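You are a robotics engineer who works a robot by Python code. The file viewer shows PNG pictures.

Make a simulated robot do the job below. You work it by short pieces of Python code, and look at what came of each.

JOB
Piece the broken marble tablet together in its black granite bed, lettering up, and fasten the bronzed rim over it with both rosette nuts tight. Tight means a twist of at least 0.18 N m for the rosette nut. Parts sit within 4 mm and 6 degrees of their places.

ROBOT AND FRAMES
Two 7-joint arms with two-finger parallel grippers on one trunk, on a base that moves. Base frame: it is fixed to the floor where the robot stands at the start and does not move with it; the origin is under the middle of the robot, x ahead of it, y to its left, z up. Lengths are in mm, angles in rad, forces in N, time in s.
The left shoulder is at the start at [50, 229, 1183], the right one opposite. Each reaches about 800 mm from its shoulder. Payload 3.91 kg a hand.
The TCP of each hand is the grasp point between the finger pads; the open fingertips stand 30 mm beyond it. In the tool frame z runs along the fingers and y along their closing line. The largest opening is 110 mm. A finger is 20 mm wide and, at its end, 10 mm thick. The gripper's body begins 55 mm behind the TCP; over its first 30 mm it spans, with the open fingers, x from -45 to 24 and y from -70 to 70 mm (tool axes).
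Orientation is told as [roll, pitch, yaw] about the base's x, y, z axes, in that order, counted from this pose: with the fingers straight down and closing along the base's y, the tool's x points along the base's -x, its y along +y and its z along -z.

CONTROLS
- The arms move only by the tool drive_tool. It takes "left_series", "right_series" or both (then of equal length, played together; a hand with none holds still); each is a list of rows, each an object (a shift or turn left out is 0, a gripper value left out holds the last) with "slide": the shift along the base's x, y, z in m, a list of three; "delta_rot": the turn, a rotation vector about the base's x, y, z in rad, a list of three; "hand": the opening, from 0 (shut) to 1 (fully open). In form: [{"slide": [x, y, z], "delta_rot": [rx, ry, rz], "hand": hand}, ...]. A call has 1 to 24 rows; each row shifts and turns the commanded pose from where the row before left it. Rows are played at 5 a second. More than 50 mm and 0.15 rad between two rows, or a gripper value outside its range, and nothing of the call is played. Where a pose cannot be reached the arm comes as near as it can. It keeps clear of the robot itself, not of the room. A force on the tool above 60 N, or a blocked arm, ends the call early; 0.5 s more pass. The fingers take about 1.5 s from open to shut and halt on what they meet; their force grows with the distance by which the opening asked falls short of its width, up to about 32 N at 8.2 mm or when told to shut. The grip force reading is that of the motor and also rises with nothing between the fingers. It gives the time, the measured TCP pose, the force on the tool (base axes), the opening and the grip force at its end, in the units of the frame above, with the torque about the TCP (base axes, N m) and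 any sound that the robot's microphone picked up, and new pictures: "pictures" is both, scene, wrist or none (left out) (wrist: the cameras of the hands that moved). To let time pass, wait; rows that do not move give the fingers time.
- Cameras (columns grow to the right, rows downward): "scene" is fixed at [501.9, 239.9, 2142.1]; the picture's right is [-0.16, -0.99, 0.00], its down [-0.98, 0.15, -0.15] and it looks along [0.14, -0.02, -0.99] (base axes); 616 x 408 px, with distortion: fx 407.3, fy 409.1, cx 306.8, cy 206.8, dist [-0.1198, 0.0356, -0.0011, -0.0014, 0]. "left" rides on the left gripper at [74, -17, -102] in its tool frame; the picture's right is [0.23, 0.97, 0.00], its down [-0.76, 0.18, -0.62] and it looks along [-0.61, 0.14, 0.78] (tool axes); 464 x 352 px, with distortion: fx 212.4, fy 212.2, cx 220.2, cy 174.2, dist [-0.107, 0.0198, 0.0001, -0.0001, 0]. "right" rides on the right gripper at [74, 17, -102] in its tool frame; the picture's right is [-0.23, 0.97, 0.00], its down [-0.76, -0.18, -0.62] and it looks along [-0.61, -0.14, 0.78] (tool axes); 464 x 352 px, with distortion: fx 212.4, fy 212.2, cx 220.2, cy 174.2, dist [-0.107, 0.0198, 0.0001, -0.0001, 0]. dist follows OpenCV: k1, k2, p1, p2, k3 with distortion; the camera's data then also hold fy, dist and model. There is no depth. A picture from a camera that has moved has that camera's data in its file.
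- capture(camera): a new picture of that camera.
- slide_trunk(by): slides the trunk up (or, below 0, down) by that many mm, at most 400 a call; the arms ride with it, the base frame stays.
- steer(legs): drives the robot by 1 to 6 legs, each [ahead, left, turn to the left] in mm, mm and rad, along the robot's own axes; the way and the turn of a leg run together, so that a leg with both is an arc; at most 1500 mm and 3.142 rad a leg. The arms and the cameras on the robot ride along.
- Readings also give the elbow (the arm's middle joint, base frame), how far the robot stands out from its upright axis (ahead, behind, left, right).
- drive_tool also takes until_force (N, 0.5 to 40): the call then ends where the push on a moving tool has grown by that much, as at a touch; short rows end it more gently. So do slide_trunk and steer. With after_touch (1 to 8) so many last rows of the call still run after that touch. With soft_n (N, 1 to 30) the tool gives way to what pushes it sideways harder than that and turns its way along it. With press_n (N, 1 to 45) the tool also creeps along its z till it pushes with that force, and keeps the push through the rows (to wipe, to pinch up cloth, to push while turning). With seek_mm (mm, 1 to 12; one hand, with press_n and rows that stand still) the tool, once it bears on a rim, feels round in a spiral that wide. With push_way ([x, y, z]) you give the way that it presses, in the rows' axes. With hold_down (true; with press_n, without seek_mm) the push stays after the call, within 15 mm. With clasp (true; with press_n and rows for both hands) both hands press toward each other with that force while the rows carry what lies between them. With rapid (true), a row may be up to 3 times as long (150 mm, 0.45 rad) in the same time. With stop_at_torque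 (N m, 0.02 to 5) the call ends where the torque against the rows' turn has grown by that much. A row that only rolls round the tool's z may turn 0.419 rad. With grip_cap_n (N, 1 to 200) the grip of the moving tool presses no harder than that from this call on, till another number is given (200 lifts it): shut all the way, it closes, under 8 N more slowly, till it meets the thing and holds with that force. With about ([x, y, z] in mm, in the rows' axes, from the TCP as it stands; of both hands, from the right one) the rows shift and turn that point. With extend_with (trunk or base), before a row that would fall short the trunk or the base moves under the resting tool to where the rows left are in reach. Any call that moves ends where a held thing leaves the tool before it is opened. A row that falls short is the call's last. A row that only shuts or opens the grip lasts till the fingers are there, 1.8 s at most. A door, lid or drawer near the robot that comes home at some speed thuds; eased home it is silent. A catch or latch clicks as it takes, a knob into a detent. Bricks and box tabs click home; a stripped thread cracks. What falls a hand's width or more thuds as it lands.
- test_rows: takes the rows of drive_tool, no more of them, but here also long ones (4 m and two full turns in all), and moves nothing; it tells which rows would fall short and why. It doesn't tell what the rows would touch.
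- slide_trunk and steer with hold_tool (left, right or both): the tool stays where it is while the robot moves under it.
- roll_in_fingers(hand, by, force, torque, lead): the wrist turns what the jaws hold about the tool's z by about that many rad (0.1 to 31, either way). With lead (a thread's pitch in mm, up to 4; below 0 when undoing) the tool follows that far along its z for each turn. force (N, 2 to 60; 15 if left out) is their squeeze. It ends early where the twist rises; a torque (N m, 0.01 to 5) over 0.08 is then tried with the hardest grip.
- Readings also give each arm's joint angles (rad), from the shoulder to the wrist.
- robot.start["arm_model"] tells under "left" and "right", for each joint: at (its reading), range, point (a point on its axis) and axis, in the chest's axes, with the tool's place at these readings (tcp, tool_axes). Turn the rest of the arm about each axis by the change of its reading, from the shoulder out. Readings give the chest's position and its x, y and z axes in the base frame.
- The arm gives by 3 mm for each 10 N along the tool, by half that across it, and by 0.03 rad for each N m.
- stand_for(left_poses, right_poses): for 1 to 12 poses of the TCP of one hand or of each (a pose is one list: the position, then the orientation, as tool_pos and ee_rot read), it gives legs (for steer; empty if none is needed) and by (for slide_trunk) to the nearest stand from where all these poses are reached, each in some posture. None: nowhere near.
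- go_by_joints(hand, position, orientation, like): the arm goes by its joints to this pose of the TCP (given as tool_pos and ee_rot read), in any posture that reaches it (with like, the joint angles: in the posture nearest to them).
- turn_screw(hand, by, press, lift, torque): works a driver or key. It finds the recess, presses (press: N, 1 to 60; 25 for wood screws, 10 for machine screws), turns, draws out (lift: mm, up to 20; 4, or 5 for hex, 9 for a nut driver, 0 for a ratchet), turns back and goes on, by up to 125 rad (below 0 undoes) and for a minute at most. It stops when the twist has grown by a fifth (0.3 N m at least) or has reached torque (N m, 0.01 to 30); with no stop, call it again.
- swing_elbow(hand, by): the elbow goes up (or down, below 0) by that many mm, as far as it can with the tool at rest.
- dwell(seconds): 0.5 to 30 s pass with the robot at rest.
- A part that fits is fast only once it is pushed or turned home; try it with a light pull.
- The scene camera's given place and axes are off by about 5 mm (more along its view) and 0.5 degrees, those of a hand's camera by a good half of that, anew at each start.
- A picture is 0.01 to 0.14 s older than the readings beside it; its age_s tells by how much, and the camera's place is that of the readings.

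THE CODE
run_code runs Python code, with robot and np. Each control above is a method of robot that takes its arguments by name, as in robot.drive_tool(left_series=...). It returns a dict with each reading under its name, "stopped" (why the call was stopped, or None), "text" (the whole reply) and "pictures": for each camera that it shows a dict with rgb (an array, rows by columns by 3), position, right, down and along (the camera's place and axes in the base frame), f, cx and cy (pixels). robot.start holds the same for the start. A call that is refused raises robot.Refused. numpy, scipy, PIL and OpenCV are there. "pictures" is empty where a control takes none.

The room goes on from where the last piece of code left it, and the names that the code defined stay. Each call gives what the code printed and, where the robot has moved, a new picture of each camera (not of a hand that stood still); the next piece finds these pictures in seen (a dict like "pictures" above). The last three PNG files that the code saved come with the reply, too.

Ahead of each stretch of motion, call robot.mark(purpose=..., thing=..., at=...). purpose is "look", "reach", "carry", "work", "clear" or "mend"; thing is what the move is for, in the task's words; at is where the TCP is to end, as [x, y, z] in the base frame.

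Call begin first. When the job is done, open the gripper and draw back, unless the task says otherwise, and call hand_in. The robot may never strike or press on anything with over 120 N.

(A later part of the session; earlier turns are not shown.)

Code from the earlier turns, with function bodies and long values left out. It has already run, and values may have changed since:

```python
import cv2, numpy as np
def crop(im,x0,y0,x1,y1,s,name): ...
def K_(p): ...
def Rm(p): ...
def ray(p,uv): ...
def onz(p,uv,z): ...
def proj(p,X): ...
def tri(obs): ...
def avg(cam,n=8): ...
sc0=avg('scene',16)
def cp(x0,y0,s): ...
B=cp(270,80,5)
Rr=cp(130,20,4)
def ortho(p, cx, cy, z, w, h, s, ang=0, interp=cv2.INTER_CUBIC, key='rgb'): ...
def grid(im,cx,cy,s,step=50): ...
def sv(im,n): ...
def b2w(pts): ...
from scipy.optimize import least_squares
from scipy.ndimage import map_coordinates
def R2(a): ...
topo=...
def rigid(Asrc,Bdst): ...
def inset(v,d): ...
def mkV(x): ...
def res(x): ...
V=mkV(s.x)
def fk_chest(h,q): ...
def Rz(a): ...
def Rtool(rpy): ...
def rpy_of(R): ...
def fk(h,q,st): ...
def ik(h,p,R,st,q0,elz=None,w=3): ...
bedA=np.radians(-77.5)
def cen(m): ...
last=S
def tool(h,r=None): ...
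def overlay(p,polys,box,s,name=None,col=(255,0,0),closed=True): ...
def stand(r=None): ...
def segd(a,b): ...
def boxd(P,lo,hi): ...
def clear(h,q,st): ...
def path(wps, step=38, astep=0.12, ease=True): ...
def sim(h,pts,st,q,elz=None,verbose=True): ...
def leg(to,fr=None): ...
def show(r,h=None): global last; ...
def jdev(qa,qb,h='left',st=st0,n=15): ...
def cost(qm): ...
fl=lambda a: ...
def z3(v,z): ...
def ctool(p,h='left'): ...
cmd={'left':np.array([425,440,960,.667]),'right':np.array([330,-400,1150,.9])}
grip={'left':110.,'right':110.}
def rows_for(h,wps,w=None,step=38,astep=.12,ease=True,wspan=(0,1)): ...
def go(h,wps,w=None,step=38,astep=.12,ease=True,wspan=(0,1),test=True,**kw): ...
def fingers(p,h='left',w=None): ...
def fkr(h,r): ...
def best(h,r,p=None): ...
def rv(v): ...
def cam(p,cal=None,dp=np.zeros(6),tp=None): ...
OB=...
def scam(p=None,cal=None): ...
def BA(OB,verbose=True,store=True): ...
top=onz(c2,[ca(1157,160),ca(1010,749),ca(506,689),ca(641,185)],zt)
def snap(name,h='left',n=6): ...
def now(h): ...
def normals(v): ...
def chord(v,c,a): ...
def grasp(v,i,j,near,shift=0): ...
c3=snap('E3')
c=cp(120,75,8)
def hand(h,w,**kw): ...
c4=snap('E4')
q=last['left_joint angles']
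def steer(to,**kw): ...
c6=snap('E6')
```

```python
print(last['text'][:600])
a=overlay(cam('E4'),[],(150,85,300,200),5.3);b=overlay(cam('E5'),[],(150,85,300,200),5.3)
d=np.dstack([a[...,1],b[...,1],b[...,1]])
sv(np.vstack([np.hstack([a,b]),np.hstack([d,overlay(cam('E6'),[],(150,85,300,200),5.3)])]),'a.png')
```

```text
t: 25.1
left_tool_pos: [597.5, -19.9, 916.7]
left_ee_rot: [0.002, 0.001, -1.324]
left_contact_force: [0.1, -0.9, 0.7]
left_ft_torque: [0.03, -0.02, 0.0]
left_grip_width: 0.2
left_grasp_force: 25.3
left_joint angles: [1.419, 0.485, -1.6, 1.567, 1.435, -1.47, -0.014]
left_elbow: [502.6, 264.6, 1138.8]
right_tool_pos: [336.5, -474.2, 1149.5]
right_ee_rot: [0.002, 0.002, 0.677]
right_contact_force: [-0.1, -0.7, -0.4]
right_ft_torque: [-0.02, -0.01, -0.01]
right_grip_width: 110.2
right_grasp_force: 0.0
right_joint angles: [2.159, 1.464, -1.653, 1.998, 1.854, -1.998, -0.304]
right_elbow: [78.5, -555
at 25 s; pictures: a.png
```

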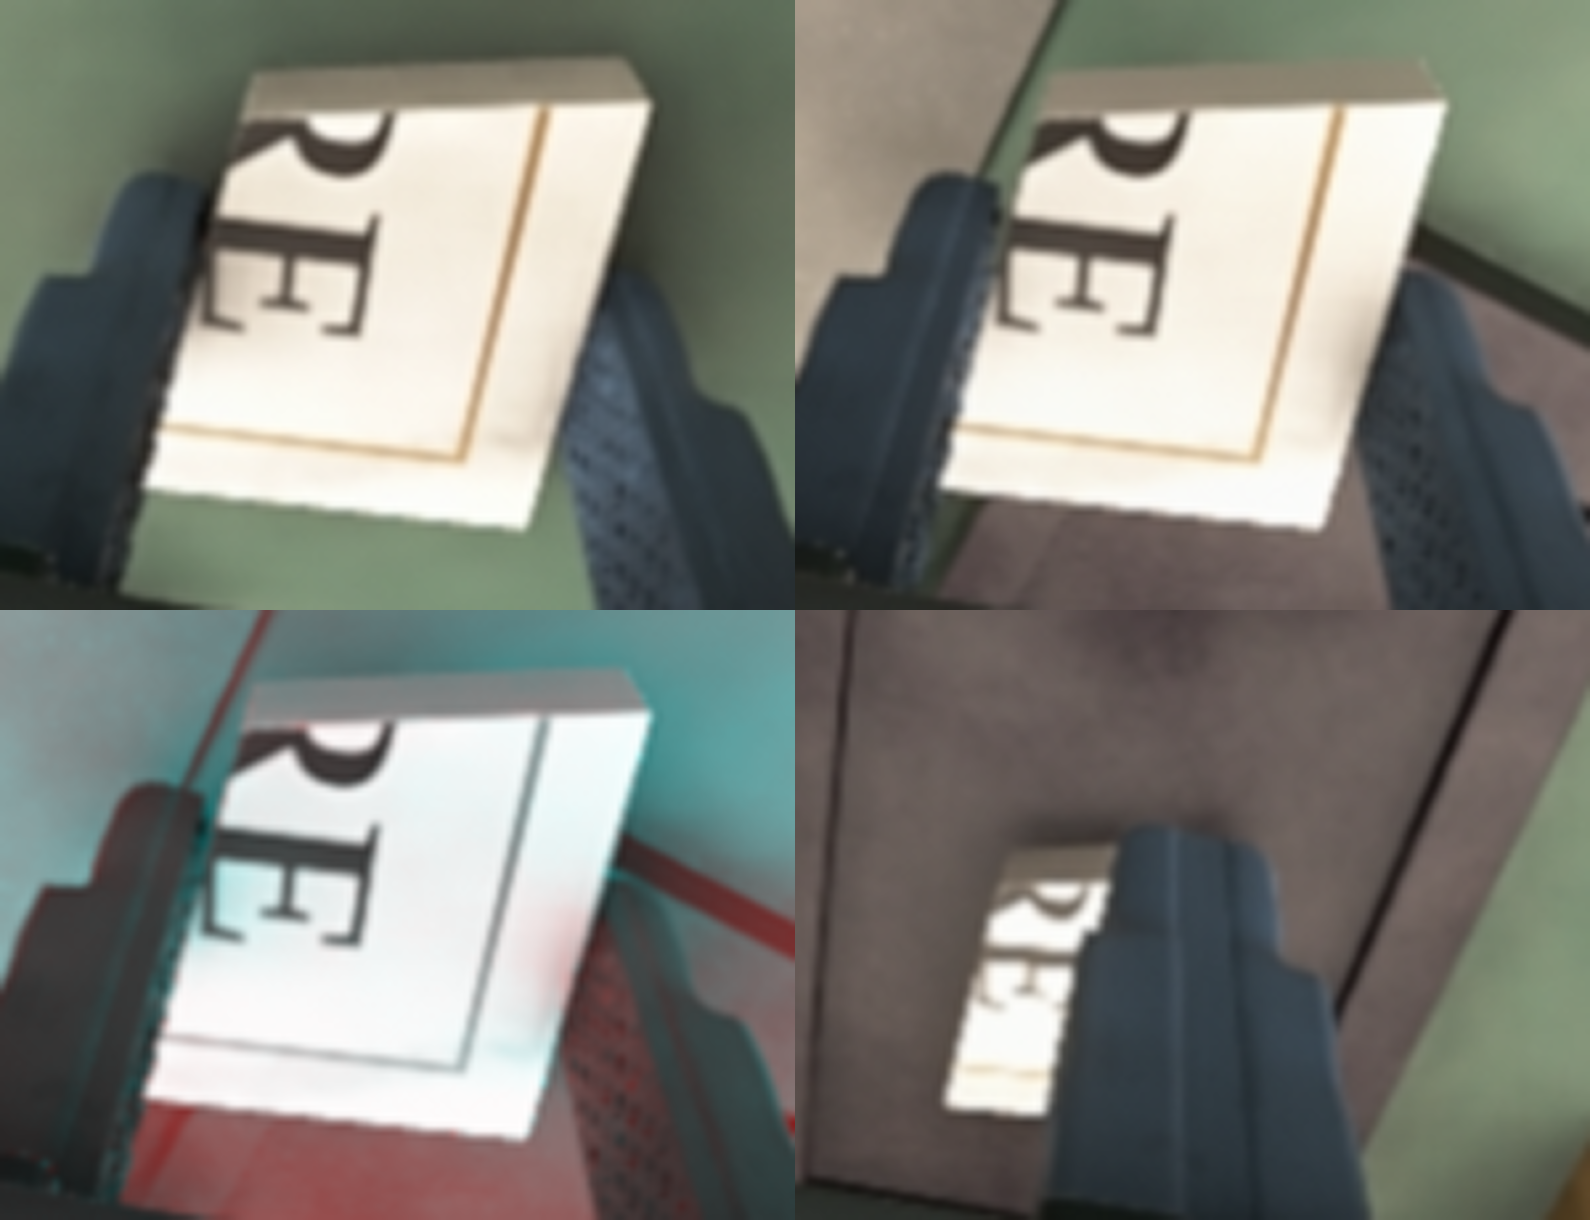

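```python
print(last['text'][600:])
c6=cam('E6');c=cp(60,0,4)
for z in (820,826,832): print(z,onz(c6,[c(474,715),c(513,545),c(598,541)],z).ravel())
sc1=avg('scene',8)
d=np.abs(sc1['rgbf']/sc1['rgbf'][:200].mean()-sc0['rgbf']/sc0['rgbf'][:200].mean())*400
crop(np.clip(d,0,255).astype(np.uint8),60,80,520,408,3,'a.png')
crop(sc1['rgb'],200,130,520,408,4,'b.png')
print(cam('E6')['tp'],cam('E5')['tp'])
```

```text
.9, 1212.4]
trunk travel left (down, up): [-403.0, 100.0]
robot x, y, heading: [99.9, -12.2, -0.221]
stands out: [547.0, 295.0, 417.0, 596.0]
chest position: [101.7, -12.2, 1182.6]
chest axes: [[0.9756, -0.2194, 0.0], [0.2194, 0.9756, 0.0], [0.0, 0.0, 1.0]]
stopped in leg 1: the held thing left the tool; the commanded pose is now the measured one
820 [ 592.6  -125.29  820.    581.55  -65.88  820.    600.9   -54.77  820.  ]
826 [ 591.68 -120.15  826.    580.96  -62.53  826.    599.73  -51.76  826.  ]
832 [ 590.76 -115.    832.    580.38  -59.19  832.    598.56  -48.75  832.  ]
(array([597.85, -20.35, 916.43]), array([[-0.24,  0.97,  0.  ],
       [ 0.97,  0.24,  0.  ],
       [-0.  ,  0.  , -1.  ]])) (array([485.71, 101.32, 915.42]), array([[-0.46,  0.89,  0.  ],
       [ 0.89,  0.46, -0.  ],
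       [-0.  , -0.  , -1.  ]]))
at 25 s; pictures: a.png, b.png
```

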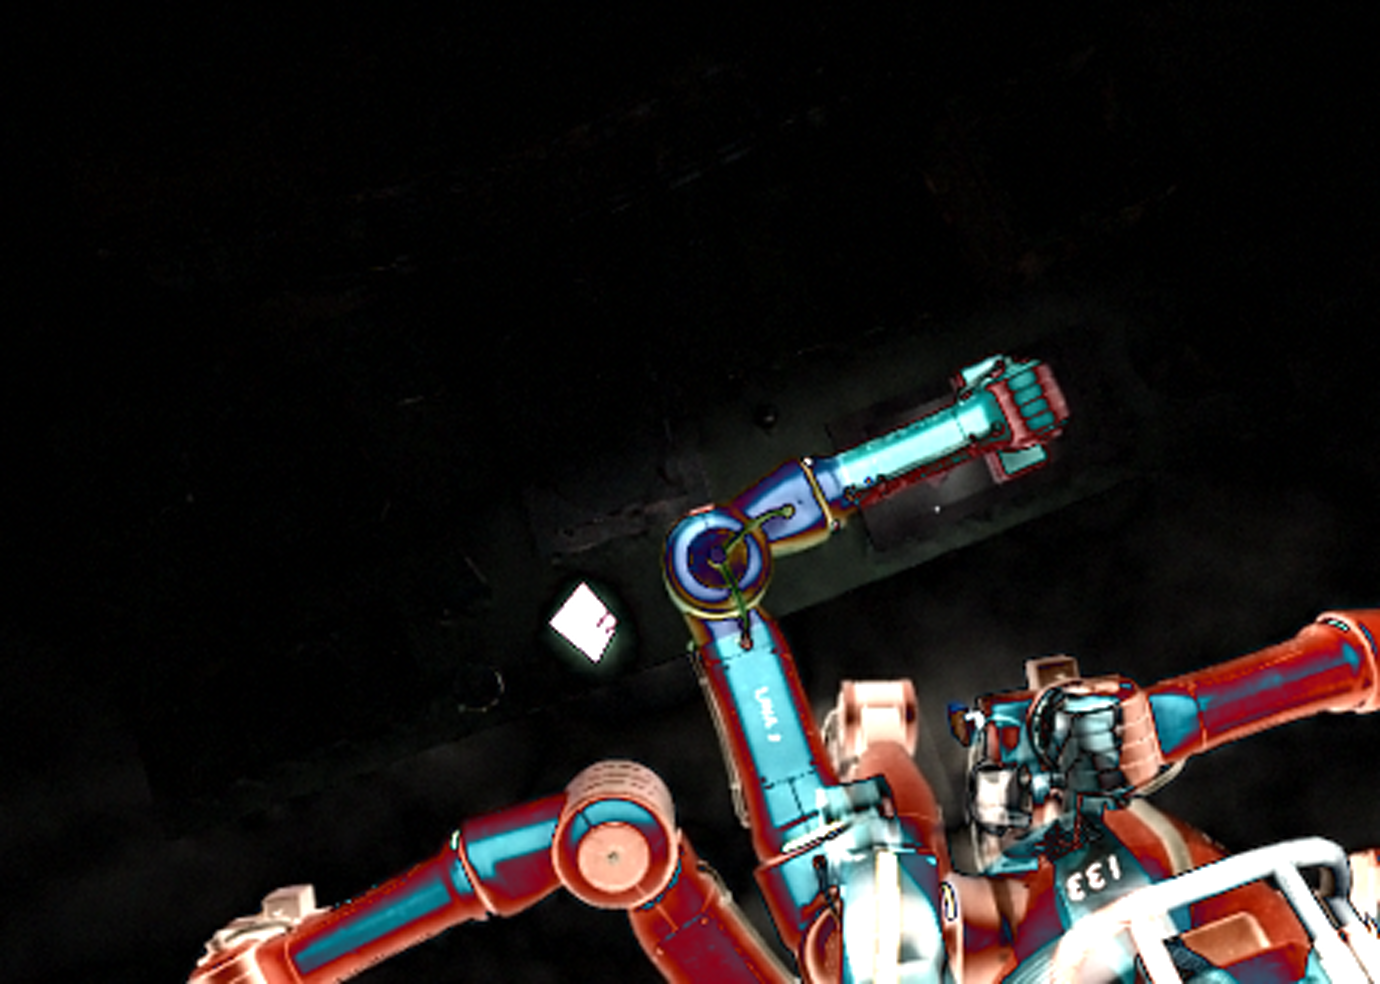

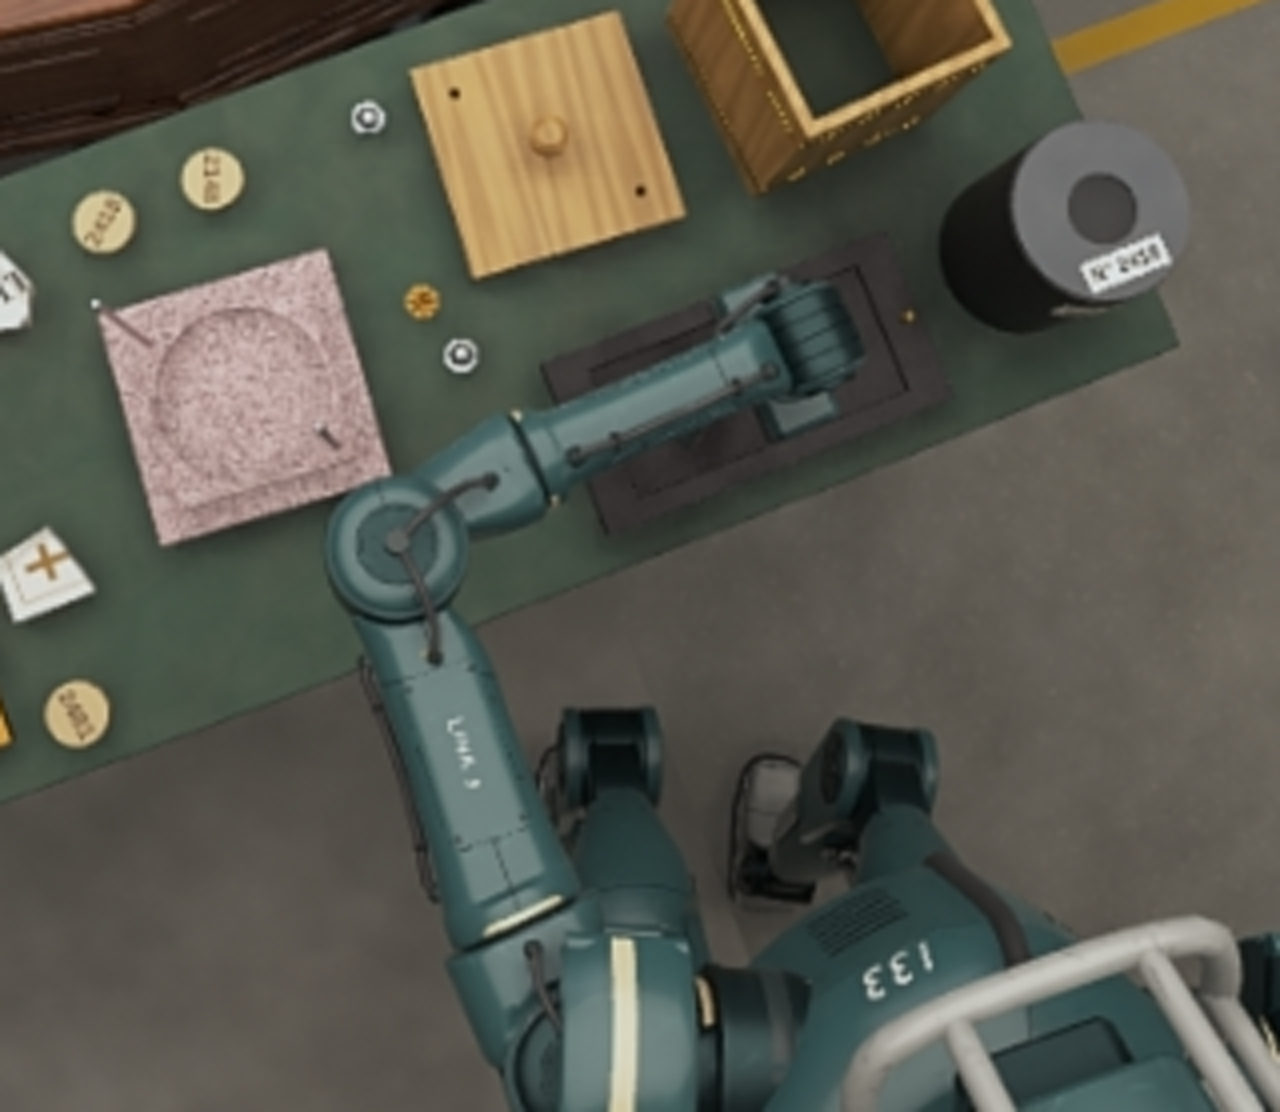

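```python
cmd['left']=np.r_[cam('E6')['tp'][0],-1.3225];cmd['right']=np.r_[now('right')[0],.677]
robot.mark(purpose='mend',thing='marble tablet piece (top right corner)',at=[612,-82,880])
go('left',[[612,-82,880,-1.36]],w=76,step=22,grip_cap_n=200);c7=snap('E7')
crop(c7['rgb'],60,0,400,225,4.6,'a.png')
```

```text
t 26.5 stopped None stand [ 101.8   -12.3    -0.22 1182.6 ]
left [612.7, -80.5, 879.5] [0.002, 0.003, -1.362] F [-0.3, 0.1, 0.1] T [0.01, 0.02, -0.02] w 75.7 g 0.2
   q [1.36, 0.26, -1.613, 1.288, 1.398, -1.426, -0.094] elbow [505.8, 195.0, 1118.6] (58, 'hand', 'box')
   rows 6 cmd [612.   -82.   880.    -1.36] cam-derived [612.66 -81.5  879.96] [    2.06     3.06 -1361.12]
at 27 s; pictures: scene, left, a.png
```

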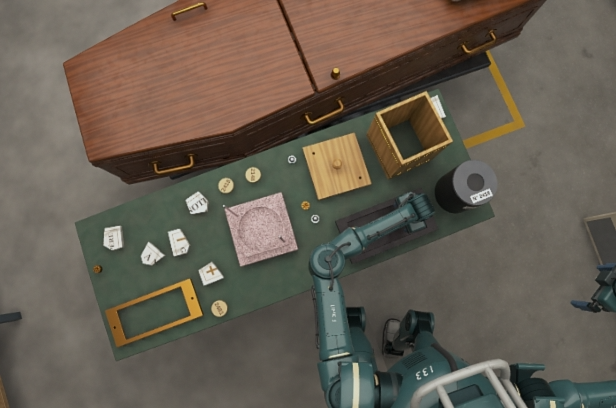

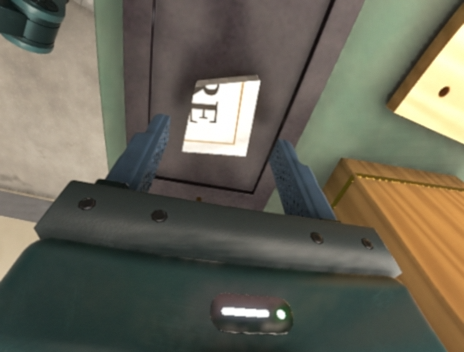

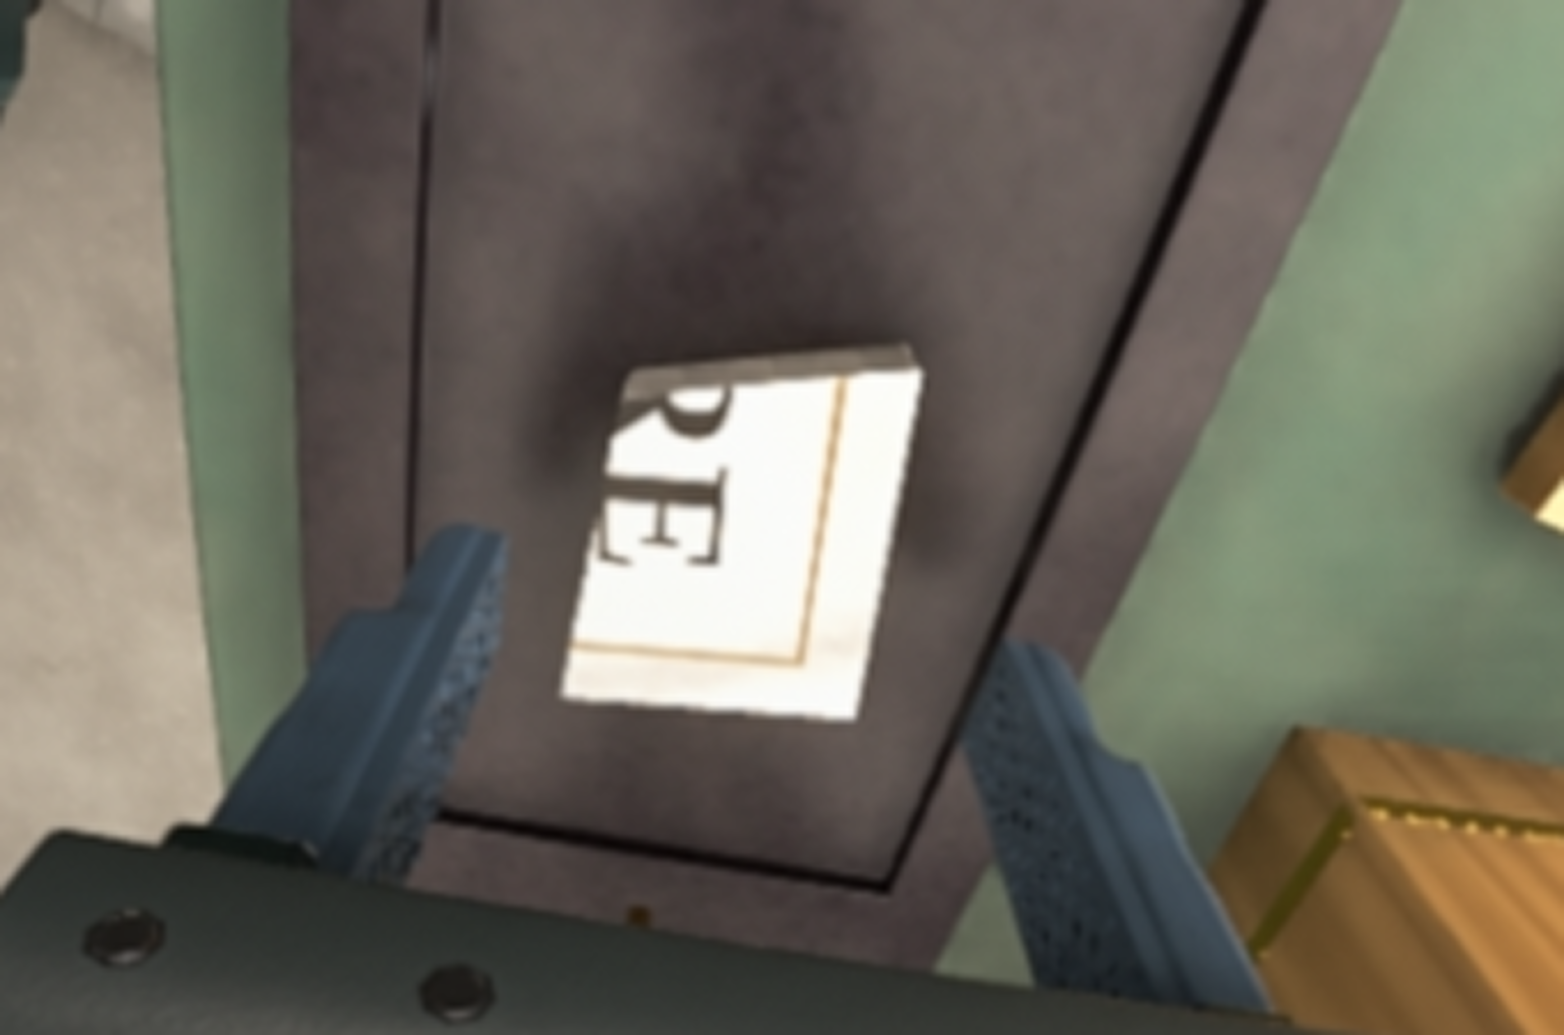

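```python
def gray(p): return p['rgbf'].mean(2)
def profiles(p,a,b,z,nrm,rng,m=14,f0=.12,f1=.88,img=None):
    g=gray(p) if img is None else img;s=np.arange(-rng,rng+.01,.1);out=[]
    for t in np.linspace(f0,f1,m):
        c=a*(1-t)+b*t;uv=proj(p,z3(c+s[:,None]*nrm,z))
        if uv.min()<1 or uv[:,0].max()>g.shape[1]-2 or uv[:,1].max()>g.shape[0]-2: continue
        out.append((c,s,map_coordinates(g,uv[:,::-1].T,order=3,prefilter=False),uv[len(s)//2]))
    return out
def visible(p,uv):
    if 'h' not in p:return True
    u,v=uv
    if p['h']=='left': ok=v<(179+(u-72)*.156 if u>72 else 179+(72-u)*1.3)-4 or u>405
    else: ok=v<(226-(u-77)*.148 if u<372 else 182+(u-372)*.9)-4 or u<55
    t,R=p['tp'];w=p['w']/2
    for sg in (1,-1):
        P=np.array([[x,sg*y,z] for x in (-10.5,10.5) for y,z in ((w,30),(w+10,30),(w+18,8),(w+20,-40),(w,-40))])@R.T+t
        if cv2.pointPolygonTest(cv2.convexHull(proj(p,P).astype(np.float32)),(float(u),float(v)),True)>-2.5: ok=False
    return ok
def edgepts(p,v,z,rng=2.5,skip=(),vis=True,ming=12):
    v=np.array(v)[:,:2];n=normals(v);out=[]
    for i in range(len(v)):
        if i in skip:continue
        for c,s,g,uv in profiles(p,v[i],v[(i+1)%len(v)],z,n[i],rng,m=18):
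            if vis and not visible(p,uv):continue
            d=-np.gradient(g)*10;k=d.argmax()
            if k<2 or k>len(s)-3 or d[k]<ming or g[:k].max()<165:continue
            lo,hi=k,k
            while lo>0 and d[lo-1]>d[k]*.5:lo-=1
            while hi<len(s)-1 and d[hi+1]>d[k]*.5:hi+=1
            out.append((i,c+n[i]*np.average(s[lo:hi+1],weights=d[lo:hi+1]-d[k]*.5)))
    return out
def fitpose(p,m,th,tt,z,rng=3,scale=False,**kw):
    m=np.array(m);c0=m.mean(0);nm=normals(m);x=np.r_[th,R2(th)@c0+tt,0.]
    for it in range(3):
        E=edgepts(p,(m-c0)@R2(x[0]).T+x[1:3],z,rng if it==0 else min(rng,1.8),**kw);I=np.array([e[0] for e in E]);Q=np.array([e[1] for e in E])
        def f(x):
            q=(Q-x[1:3])@R2(x[0])
            return np.r_[(((q/(1+x[3]/100) if scale else q)+c0-m[I])*nm[I]).sum(1)-(0 if scale else x[3]),x[3]*.3]
        s=least_squares(f,x,loss='cauchy',f_scale=.2);x=s.x
    print('fit n',np.bincount(I,minlength=len(m)),'res',np.array([np.median(s.fun[:-1][I==i]) if (I==i).any() else 0 for i in range(len(m))]),'grow',x[3].round(2),'ang',np.degrees(x[0]).round(2))
    return x[0],x[1:3]-R2(x[0])@c0
def fitfree(p,v,z,rng=2.5,**kw):
    v=np.array(v)[:,:2]
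    for it in range(2):
        E=edgepts(p,v,z,rng if it==0 else 1.8,**kw);n=normals(v);N=[];C=[]
        for i in range(len(v)):
            Q=np.array([e[1] for e in E if e[0]==i]);mid=(v[i]+v[(i+1)%len(v)])/2;x=np.zeros(2)
            if len(Q)>3: x=least_squares(lambda x:(Q-mid)@(R2(x[0]/30)@n[i])-x[1],[0,np.median((Q-mid)@n[i])],loss='cauchy',f_scale=.15).x
            else: print('edge',i,'unseen')
            nn=R2(x[0]/30)@n[i];N.append(nn);C.append(nn@mid+x[1])
        v=np.array([np.linalg.solve([N[i-1],N[i]],[C[i-1],C[i]]) for i in range(len(v))])
    return v
def desc(v):
    e=np.roll(v,-1,0)-v;a=np.degrees(np.arctan2(e[:,1],e[:,0]));print('len',np.linalg.norm(e,axis=1),'ang',(180+(a-np.roll(a,1)))%360)
X=BA(OB,verbose=False);print([X[k] for k in ('Ec1','Ec2','Ec3','Eg')])
ZT=811.6
for nme in ('E1','E2','E3'):
    v=fitfree(cam(nme),top,ZT);desc(v)
SH={k:np.array([V[n] for n in t]) for k,t in topo.items()}
def learn(k,v):
    th,tt=rigid(SH[k],v);SH[k]=(v-tt)@R2(th);return th,tt
learn('E',np.roll(v,-1,0));print(SH['E'])
c7=cam('E7');c=cp(60,0,4.6)
for z in (820,824):
    th,tt=rigid(SH['E'],onz(c7,[c(857,721),c(560,696),c(620,399),c(925,369)],z)[:,:2]);fitpose(c7,SH['E'],th,tt,z,scale=True)
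print(tri([(c7,c(560,696)),(cam('E6'),cp(60,0,4)(474,715))]),tri([(c7,c(889,893)),(cam('R0'),Rr(234,713)),(scam(),B(722,581))]))
def band(p,a,b,z,nrm,rng=6,**kw):
    out=[]
    for c,s,g,uv in profiles(p,a,b,z,nrm,rng,m=30,f0=.04,f1=.96,**kw):
        if not visible(p,uv):continue
        bg=np.interp(s,[s[4],s[-5]],[g[:9].mean(),g[-9:].mean()]);d=(bg-g)/np.maximum(bg-10,5);k=d.argmax()
        if d[k]<.12 or abs(s[k])>rng-2.5:continue
        w=np.maximum(d-d[k]*.3,0)*(abs(s-s[k])<3);out.append([*(c+nrm*np.average(s,weights=w)),d.sum()*.1])
    return np.array(out)
pk=np.array([(-120,56),(120,56),(120,-56),(-120,-56)])@R2(bedA).T+[598,-35];npk=normals(pk)
for nme in ('E6','E7'):
    p=cam(nme)
    for i in range(3):
        o=band(p,pk[i],pk[(i+1)%4],810,npk[i],8)
        if len(o)==0:continue
        tn=((o[:,:2]-p['position'][:2])@npk[i])/(p['position'][2]-810);l=(o[:,:2]-[598,-35])@R2(bedA)
        print(nme,i,len(o),'depth',np.median(o[:,2]/tn),'tan',tn.mean(),l[0],l[-1])
```

```text
E1 rms px 0.32 [('Xd', array([-1.05, -0.66]))]
E2 rms px 0.1 []
E3 rms px 0.1 []
L0 rms px 0.15 []
R0 rms px 0.56 [('Xd', array([ 2.45, -0.26]))]
sc rms px 0.2 []
cal [[-2.24 -1.22  1.6  -0.98 -2.08 -0.11]
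 [ 0.95  0.07  1.08 -8.87 -2.77 -2.62]
 [ 0.22  1.01 -4.96  2.74 -0.44  8.84]] 9.595415667211398 
sd [[0.43 0.46 0.44 2.64 2.68 1.96]
 [0.49 0.39 0.51 1.9  2.66 1.97]
 [3.67 3.62 3.07 2.67 2.83 3.06]]
[array([420.42, 413.37, 812.32]), array([466.99, 457.1 , 813.42]), array([503.8 , 416.02, 815.16]), array([467.14, 440.47, 812.98])]
len [64.62 55.63 56.89 46.31] ang [ 79.46  89.83  79.93 110.78]
len [64.54 55.7  56.84 46.25] ang [ 79.31  89.95  79.66 111.08]
len [64.67 55.69 57.04 46.38] ang [ 79.31  90.07  79.72 110.91]
[[120.58  56.46]
 [121.2    0.77]
 [ 64.97  10.33]
 [ 55.91  55.81]]
fit n [18 17 16 18] res [-0.04  0.06 -0.06  0.04] grow 4.08 ang -70.9
fit n [18 16 16 18] res [-0.02  0.05 -0.02  0.01] grow 1.82 ang -70.81
(array([ 590.53, -113.25,  834.11]), [0.1418769307794957, 0.10304910644457162]) (array([ 678.42, -141.01,  818.55]), [1.3717845147824335, 0.36014345343731863, 0.27376101207617537])
E6 0 18 depth 8.794924374103077 tan 0.3540786777185456 [-110.4    55.84] [19.03 56.  ]
E6 2 26 depth 8.038753841756375 tan 0.19273040285023443 [110.4  -56.84] [-79.94 -58.18]
E7 0 21 depth 9.019509854466284 tan 0.41221924256495146 [-41.88  56.81] [110.4   57.02]
E7 2 9 depth 6.938625472228443 tan 0.25600134407747954 [ 49.49 -57.42] [-19.03 -57.74]
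at 27 s; pictures: none, as the robot has not moved
```

```python
ZB=827.2;ZM=815.2
BED=np.array([597.5,-35.5,np.radians(-77.4),120,55.5])
def rect(B): return np.array([(-B[3],B[4]),(B[3],B[4]),(B[3],-B[4]),(-B[3],-B[4])])@R2(B[2]).T+B[:2]
def tobed(P,B=None):
    B=BED if B is None else B;return (np.array(P)[...,:2]-B[:2])@R2(B[2])
def frombed(P,B=None):
    B=BED if B is None else B;return np.array(P)@R2(B[2]).T+B[:2]
def walls(p,name='',rng=7,sides=range(4)):
    pk=rect(BED);npk=normals(pk);res={}
    for i in sides:
        o=band(p,pk[i],pk[(i+1)%4],ZM,npk[i],rng)
        if len(o)<4:continue
        l=tobed(o);a,b=(0,1) if i%2==0 else (1,0);m=l[:,a].mean()
        x=least_squares(lambda x:l[:,b]-x[0]-x[1]*(l[:,a]-m)/100,[np.median(l[:,b]),0],loss='cauchy',f_scale=.15)
        print(name,['top','right','bottom','left'][i],len(o),'at %.0f: %.2f slope %.2f%% rms %.2f'%(m,*x.x,np.median(abs(x.fun))));res[i]=(m,*x.x)
    return res
for nme in ('E6','E7'): walls(cam(nme),nme)
walls(cam('R0'),'R0',12,(0,1));walls(scam(),'sc',12,(0,1))
c=cp(60,0,4.6);th,tt=rigid(SH['E'],onz(c7,[c(857,721),c(560,696),c(620,399),c(925,369)],ZB)[:,:2]);th,tt=fitpose(c7,SH['E'],th,tt,ZB)
v=SH['E']@R2(th).T+tt;print(tobed(v))
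g,yw,wd=grasp(v,3,1,-1.36,4);print(g,yw,wd)
robot.mark(purpose='mend',thing='marble tablet piece (top right corner)',at=[*fl(g),850])
go('left',[[*g,863,yw],[*g,ZB+22.8,yw]],step=15);hand('left',0);c8=snap('E8')
th,tt=fitpose(c8,SH['E'],th,tt,ZB);v=SH['E']@R2(th).T+tt;print(tobed(v));walls(c8)
overlay(c8,[z3(v,ZB),z3(rect(BED),819.2)],(60,0,400,225),4.6,'a.png');
```

```text
E6 top 18 at -46: 54.79 slope -0.04% rms 0.02
E6 bottom 25 at 18: -56.17 slope 0.38% rms 0.09
E7 top 17 at 26: 55.29 slope -0.05% rms 0.03
E7 right 28 at 4: 123.14 slope 0.04% rms 0.04
E7 bottom 10 at 15: -55.71 slope 0.31% rms 0.04
R0 top 30 at -0: 55.41 slope 0.39% rms 0.05
R0 right 30 at 0: 121.75 slope -0.54% rms 0.08
sc top 30 at -0: 56.18 slope 0.11% rms 0.21
sc right 30 at -0: 119.83 slope 0.40% rms 0.17
fit n [18 16 16 18] res [-0.03  0.04 -0.03  0.01] grow -0.06 ang -70.83
[[ 72.35  31.02]
 [ 79.34 -24.22]
 [ 22.38 -21.17]
 [  8.18  22.97]]
[609.15 -76.47] -1.3152753423098182 49.49992999109799
t 27.6 stopped None stand [ 101.8   -12.2    -0.22 1182.6 ]
left [609.5, -77.1, 849.9] [0.001, 0.005, -1.318] F [0.2, -0.2, 0.2] T [0.03, 0.03, -0.01] w 75.7 g 0.1
   q [1.306, 0.264, -1.628, 1.272, 1.358, -1.379, -0.061] elbow [503.0, 195.4, 1105.9] (57, 'hand', 'box')
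   rows 4 cmd [609.15 -76.47 850.    -1.32] cam-derived [610.   -76.9  849.77] [    1.95     3.78 -1318.68]
t 28.8 stopped None stand [ 101.7   -12.2    -0.22 1182.6 ]
left [609.4, -77.3, 850.1] [0.002, 0.002, -1.321] F [-0.2, 1.0, 0.1] T [0.03, 0.02, -0.03] w 49.9 g 32.0
   q [1.306, 0.264, -1.628, 1.272, 1.358, -1.379, -0.061] elbow [503.0, 195.4, 1105.9] (57, 'hand', 'box')
fit n [18  0 16  6] res [-0.    0.    0.   -0.01] grow 0.09 ang -70.47
[[ 73.25  32.2 ]
 [ 80.59 -23.  ]
 [ 23.61 -20.31]
 [  9.13  23.75]]
 top 12 at -8: 55.49 slope -0.04% rms 0.03
 bottom 12 at 23: -56.11 slope 0.17% rms 0.03
at 29 s; pictures: scene, left, a.png
```

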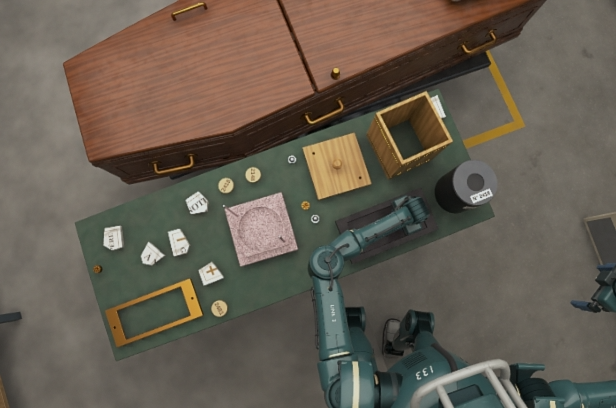

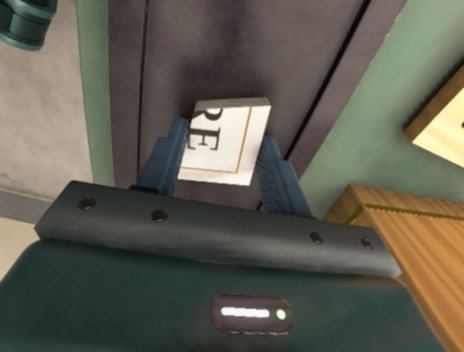

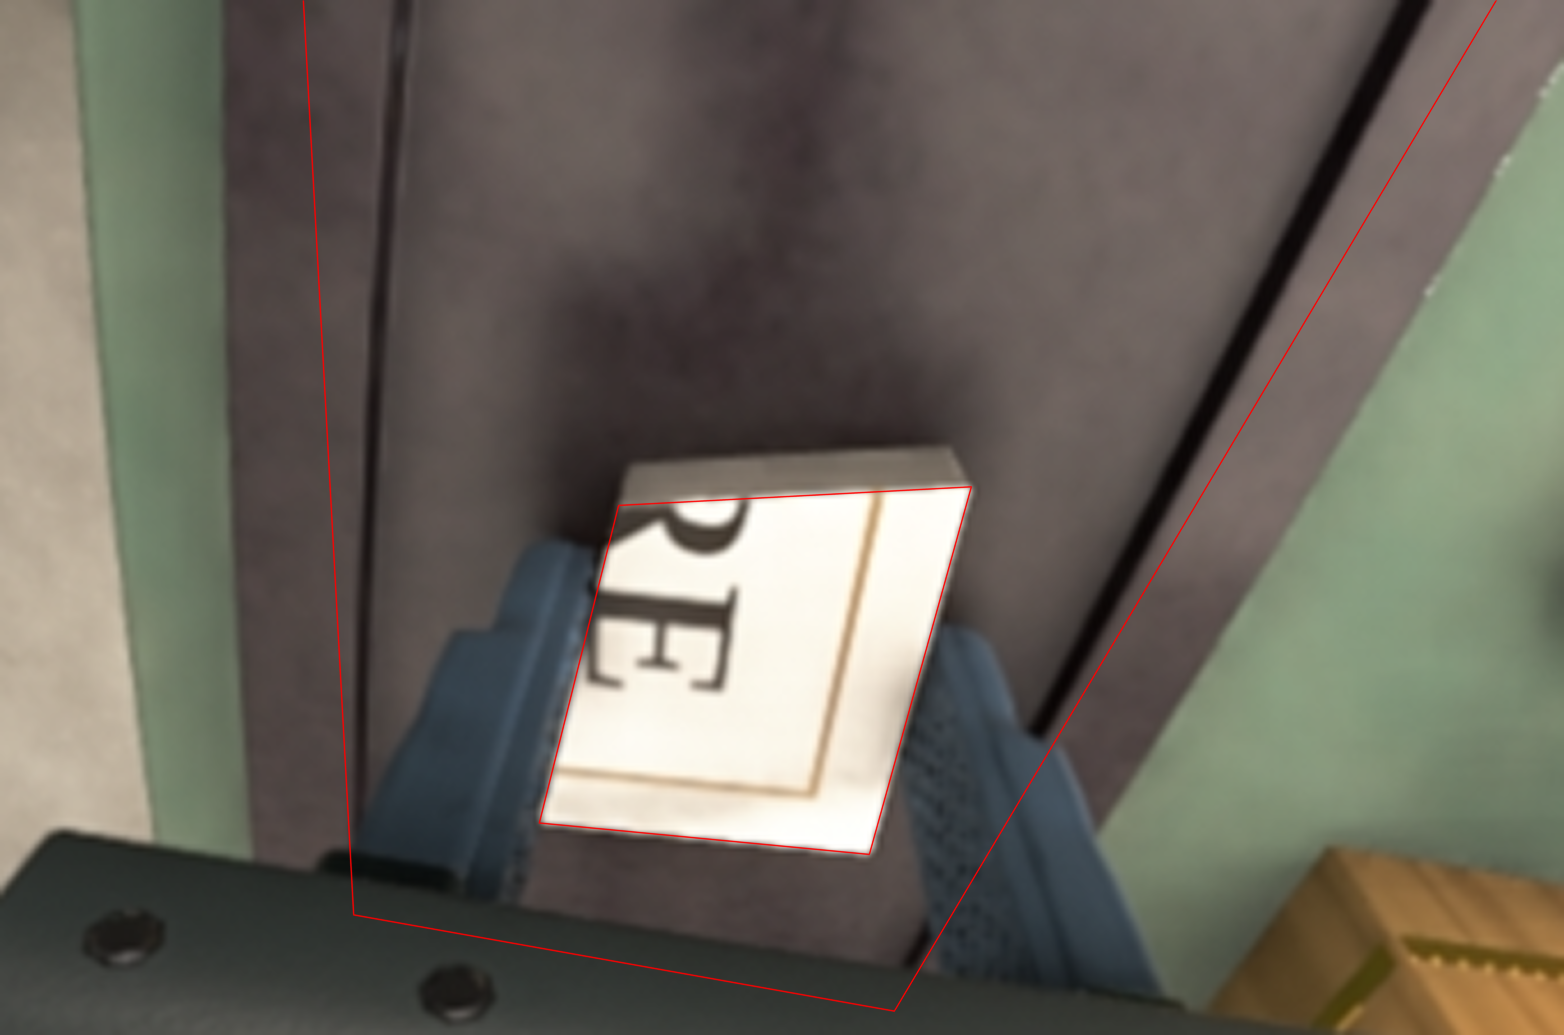

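```python
def dens(v,z,n=12):
    v=np.array(v)[:,:2];return z3(np.concatenate([np.linspace(v[i],v[(i+1)%len(v)],n,endpoint=False) for i in range(len(v))]),z)
def moved(h,vnow,vto,p):
    # commanded tool pose that takes the held outline from vnow to vto (world)
    th,tt=rigid(vnow,vto);t=p['tp'][0][:2];return np.r_[cmd[h][:2]+(R2(th)@t+tt-t),cmd[h][2],cmd[h][3]+th]
def level(k,i,j,ang=0):
    m=SH[k];e=m[j]-m[i];a=ang-np.arctan2(e[1],e[0]);c=m.mean(0);SH[k]=(m-c)@R2(a).T+c
level('E',3,0)
tg=moved('left',v,frombed(SH['E']-SH['E'][0]+[120.8,53.5]),c8);tg[2]+=1.5;print(tg)
robot.mark(purpose='carry',thing='marble tablet piece (top right corner)',at=fl(tg[:3]))
m=(cmd['left']*.8+tg*.2);m[2]=tg[2]+1
go('left',[m,tg],step=12);c9=snap('E9')
th,tt=rigid(SH['E'],frombed(SH['E']-SH['E'][0]+[120.8,53.5]));th,tt=fitpose(c9,SH['E'],th,tt,c9['tp'][0][2]-22.7);v=SH['E']@R2(th).T+tt;print(tobed(v));walls(c9)
overlay(c9,[dens(v,c9['tp'][0][2]-22.7)],(60,0,400,225),4.6,'a.png');
```

```text
[ 643.62 -113.85  851.5    -1.45]
t 30.5 stopped None stand [ 101.7   -12.2    -0.22 1182.6 ]
left [643.8, -113.4, 851.1] [0.006, -0.001, -1.448] F [-0.2, 0.4, 0.5] T [0.04, 0.02, -0.03] w 49.9 g 32.0
   q [1.311, 0.087, -1.602, 0.958, 1.384, -1.375, -0.332] elbow [495.3, 141.7, 1105.8] (33, 'hand', 'box')
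   rows 7 cmd [ 643.62 -113.85  851.5    -1.45] cam-derived [ 643.38 -113.89  851.38] [    5.37    -2.09 -1447.12]
fit n [18  0 16  6] res [-0.03  0.   -0.01 -0.02] grow 0.19 ang -77.21
[[120.15  52.73]
 [120.41  -2.95]
 [ 64.24   6.97]
 [ 55.48  52.51]]
 top 10 at 38: 54.67 slope -0.10% rms 0.05
 right 16 at 10: 119.66 slope 0.07% rms 0.15
 bottom 13 at 65: -56.50 slope 0.14% rms 0.03
at 31 s; pictures: scene, left, a.png
```

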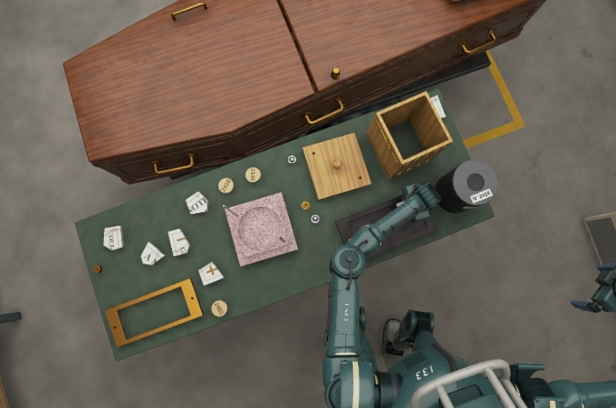

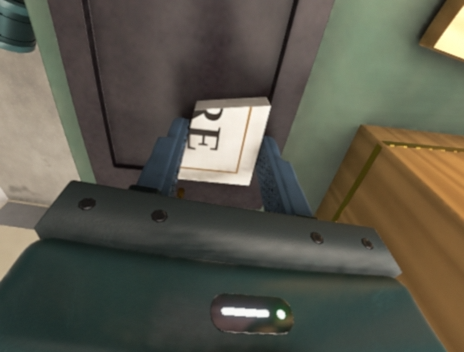

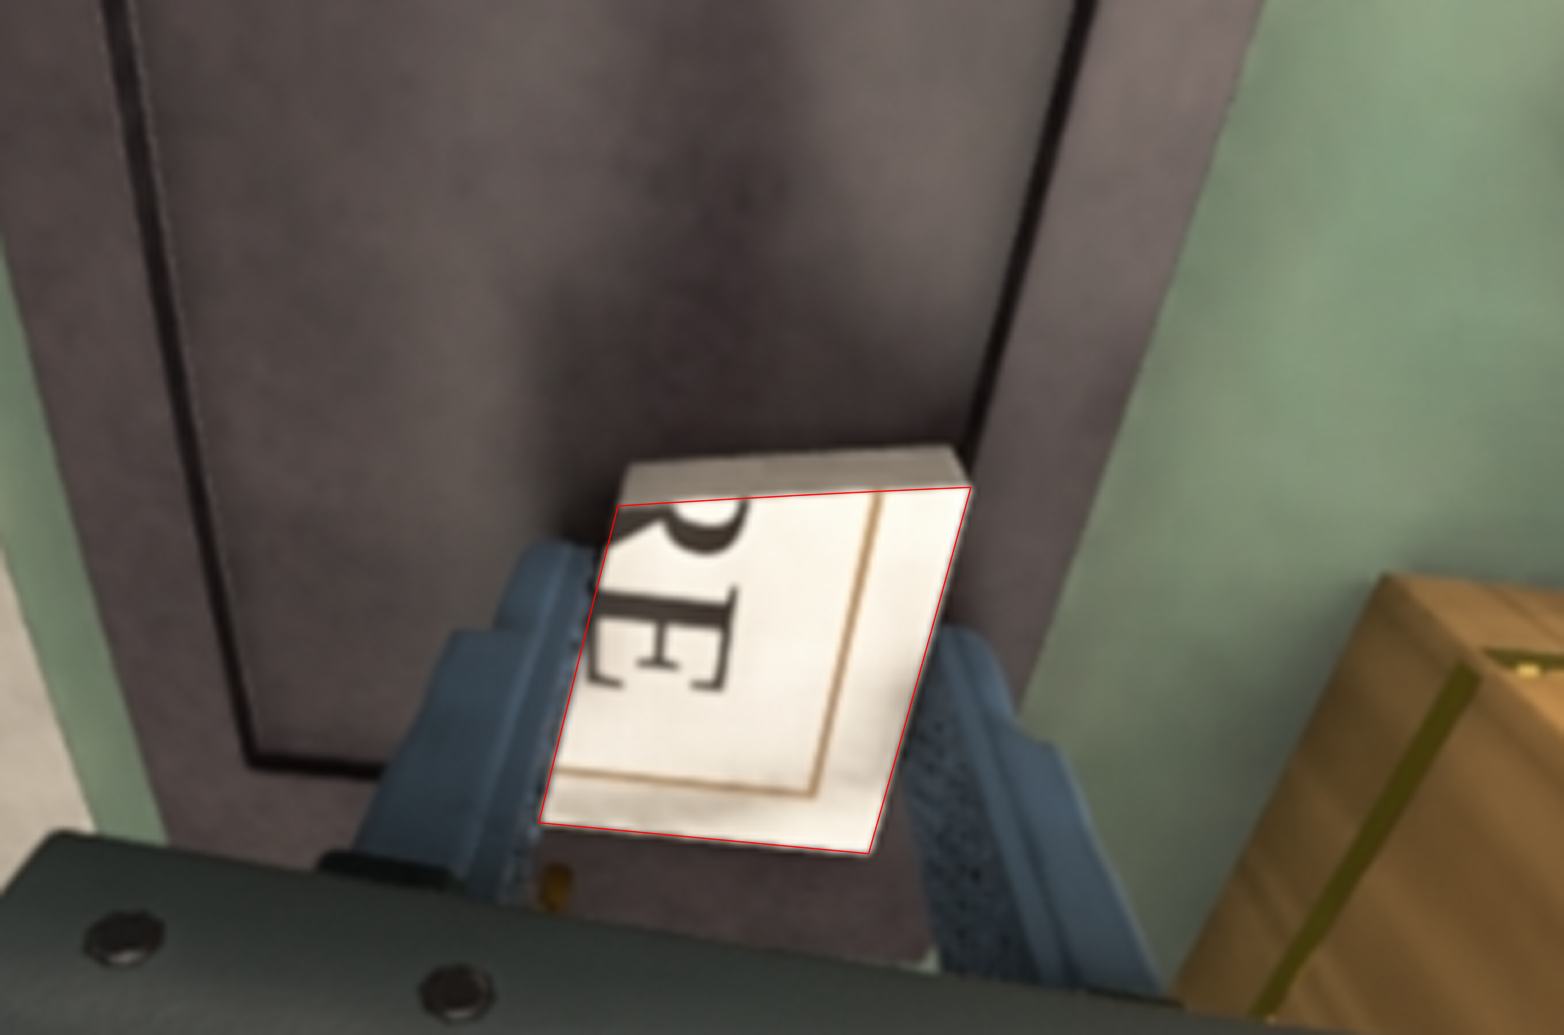

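```python
def band(p,a,b,z,nrm,rng=6,**kw):
    out=[]
    for c,s,g,uv in profiles(p,a,b,z,nrm,rng,m=50,f0=.04,f1=.96,**kw):
        if not visible(p,uv) or g.max()>(165 if p.get('h')!='right' else 215):continue
        bg=np.interp(s,[s[4],s[-5]],[g[:9].mean(),g[-9:].mean()]);d=(bg-g)/np.maximum(bg-10,5);k=d.argmax()
        if d[k]<.2 or abs(s[k])>rng-2.5:continue
        w=np.maximum(d-d[k]*.3,0)*(abs(s-s[k])<3.5);out.append([*(c+nrm*np.average(s,weights=w)),d.sum()*.1])
    return np.array(out)
BED[:2]=frombed([2.5,-.4]);BED[4]=55.6
w_=walls(c9,rng=8);vb=tobed(v);print(vb)
du=w_[1][1]-vb[:2,0].max();dv=w_[0][1]-vb[[0,3],1].max();print(du,dv)
assert 0<du<4 and 0<dv<4
d=R2(BED[2])@[du+.3,dv+.3];tg=cmd['left']+[*d,-1.2,-.003]
go('left',[tg],step=1.5,ease=False);c10=snap('E10')
th,tt=fitpose(c10,SH['E'],th,tt+d,c10['tp'][0][2]-22.7);v=SH['E']@R2(th).T+tt;print(tobed(v));walls(c10,rng=8)
```

```text
top 13 at 29: 55.03 slope -0.36% rms 0.06
 right 4 at -48: 121.55 slope 3.00% rms 0.03
 bottom 22 at 63: -56.12 slope 0.21% rms 0.04
[[117.65  53.13]
 [117.91  -2.55]
 [ 61.74   7.37]
 [ 52.98  52.91]]
3.639834813524203 1.8944620555630962
t 31.6 stopped None stand [ 101.3   -12.     -0.22 1182.7 ]
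left [645.6, -116.4, 851.7] [0.007, -0.002, -1.445] F [-0.6, 1.5, 2.2] T [0.14, -0.07, 0.06] w 49.8 g 31.7
   q [1.311, 0.07, -1.6, 0.927, 1.384, -1.375, -0.346] elbow [494.3, 132.9, 1102.0] (31, 'hand', 'box')
   rows 4 cmd [ 646.62 -117.22  850.3    -1.45] cam-derived [ 645.8  -116.51  851.8 ] [    7.58    -1.36 -1445.77]
fit n [18  0 16  6] res [-0.03  0.   -0.02 -0.02] grow 0.18 ang -77.2
[[120.71  54.98]
 [120.97  -0.71]
 [ 64.8    9.21]
 [ 56.04  54.75]]
 top 12 at 32: 55.30 slope -0.19% rms 0.03
 right 5 at -47: 121.77 slope -0.19% rms 0.05
 bottom 22 at 63: -56.24 slope 0.09% rms 0.03
at 32 s; pictures: scene
```

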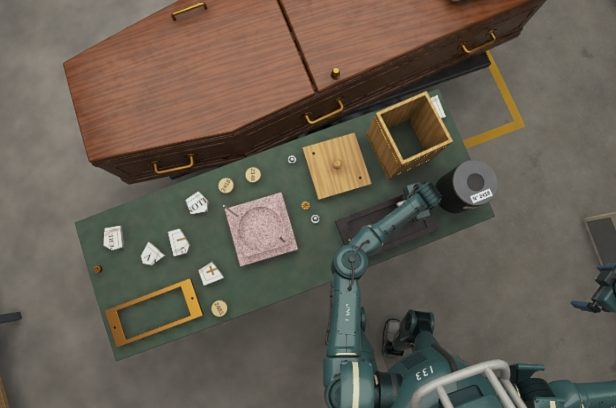

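```python
robot.mark(purpose='clear',thing='marble tablet piece (top right corner)',at=[632,-95,890])
hand('left',60);c11=snap('E11')
th,tt=fitpose(c11,SH['E'],th,tt,ZB,scale=True);print(tobed(SH['E']@R2(th).T+tt));walls(c11,rng=8)
overlay(c11,[],(60,0,400,225),4.6,'b.png');
go('left',[cmd['left']+[0,0,18,0],[632,-95,890,-1.35]],w=76,step=22);c12=snap('E12')
th,tt=fitpose(c12,SH['E'],th,tt,ZB,scale=True);v=SH['E']@R2(th).T+tt;print(tobed(v));walls(c12,rng=8)
overlay(c12,[dens(v,ZB),dens(rect(BED),819.2)],(60,0,400,225),4.6,'a.png');
```

```text
t 32.5 stopped None stand [ 101.7   -12.2    -0.22 1182.6 ]
left [645.6, -116.4, 851.8] [0.006, 0.0, -1.447] F [-0.1, -0.6, 0.0] T [-0.01, 0.02, -0.01] w 59.9 g 0.0
   q [1.311, 0.072, -1.6, 0.93, 1.384, -1.375, -0.346] elbow [492.7, 135.9, 1103.0] (31, 'hand', 'box')
fit n [18 12 16 18] res [-0.   -0.02 -0.   -0.01] grow 0.12 ang -77.25
[[120.67  55.12]
 [120.88  -0.57]
 [ 64.72   9.4 ]
 [ 55.99  54.95]]
 top 12 at 32: 55.31 slope -0.18% rms 0.04
 bottom 22 at 63: -56.16 slope 0.19% rms 0.03
t 33.9 stopped None stand [ 101.7   -12.2    -0.22 1182.6 ]
left [631.6, -93.6, 891.3] [0.004, -0.003, -1.353] F [-0.1, -0.2, 0.1] T [0.01, -0.02, 0.01] w 75.8 g 0.1
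   q [1.36, 0.206, -1.566, 1.175, 1.389, -1.454, -0.154] elbow [503.4, 177.6, 1119.0] (42, 'hand', 'box')
   rows 5 cmd [632.   -95.   890.    -1.35] cam-derived [631.45 -93.56 890.93] [    4.89    -2.83 -1353.19]
fit n [18 15 17 18] res [-0.01  0.05 -0.04  0.03] grow 0.43 ang -77.28
[[120.68  55.51]
 [120.87  -0.17]
 [ 64.71   9.82]
 [ 56.01  55.38]]
 top 20 at 14: 55.62 slope -0.34% rms 0.03
 right 12 at -13: 121.42 slope -1.24% rms 0.02
 bottom 20 at 41: -55.68 slope -0.02% rms 0.05
at 34 s; pictures: scene, left, b.png, a.png
```

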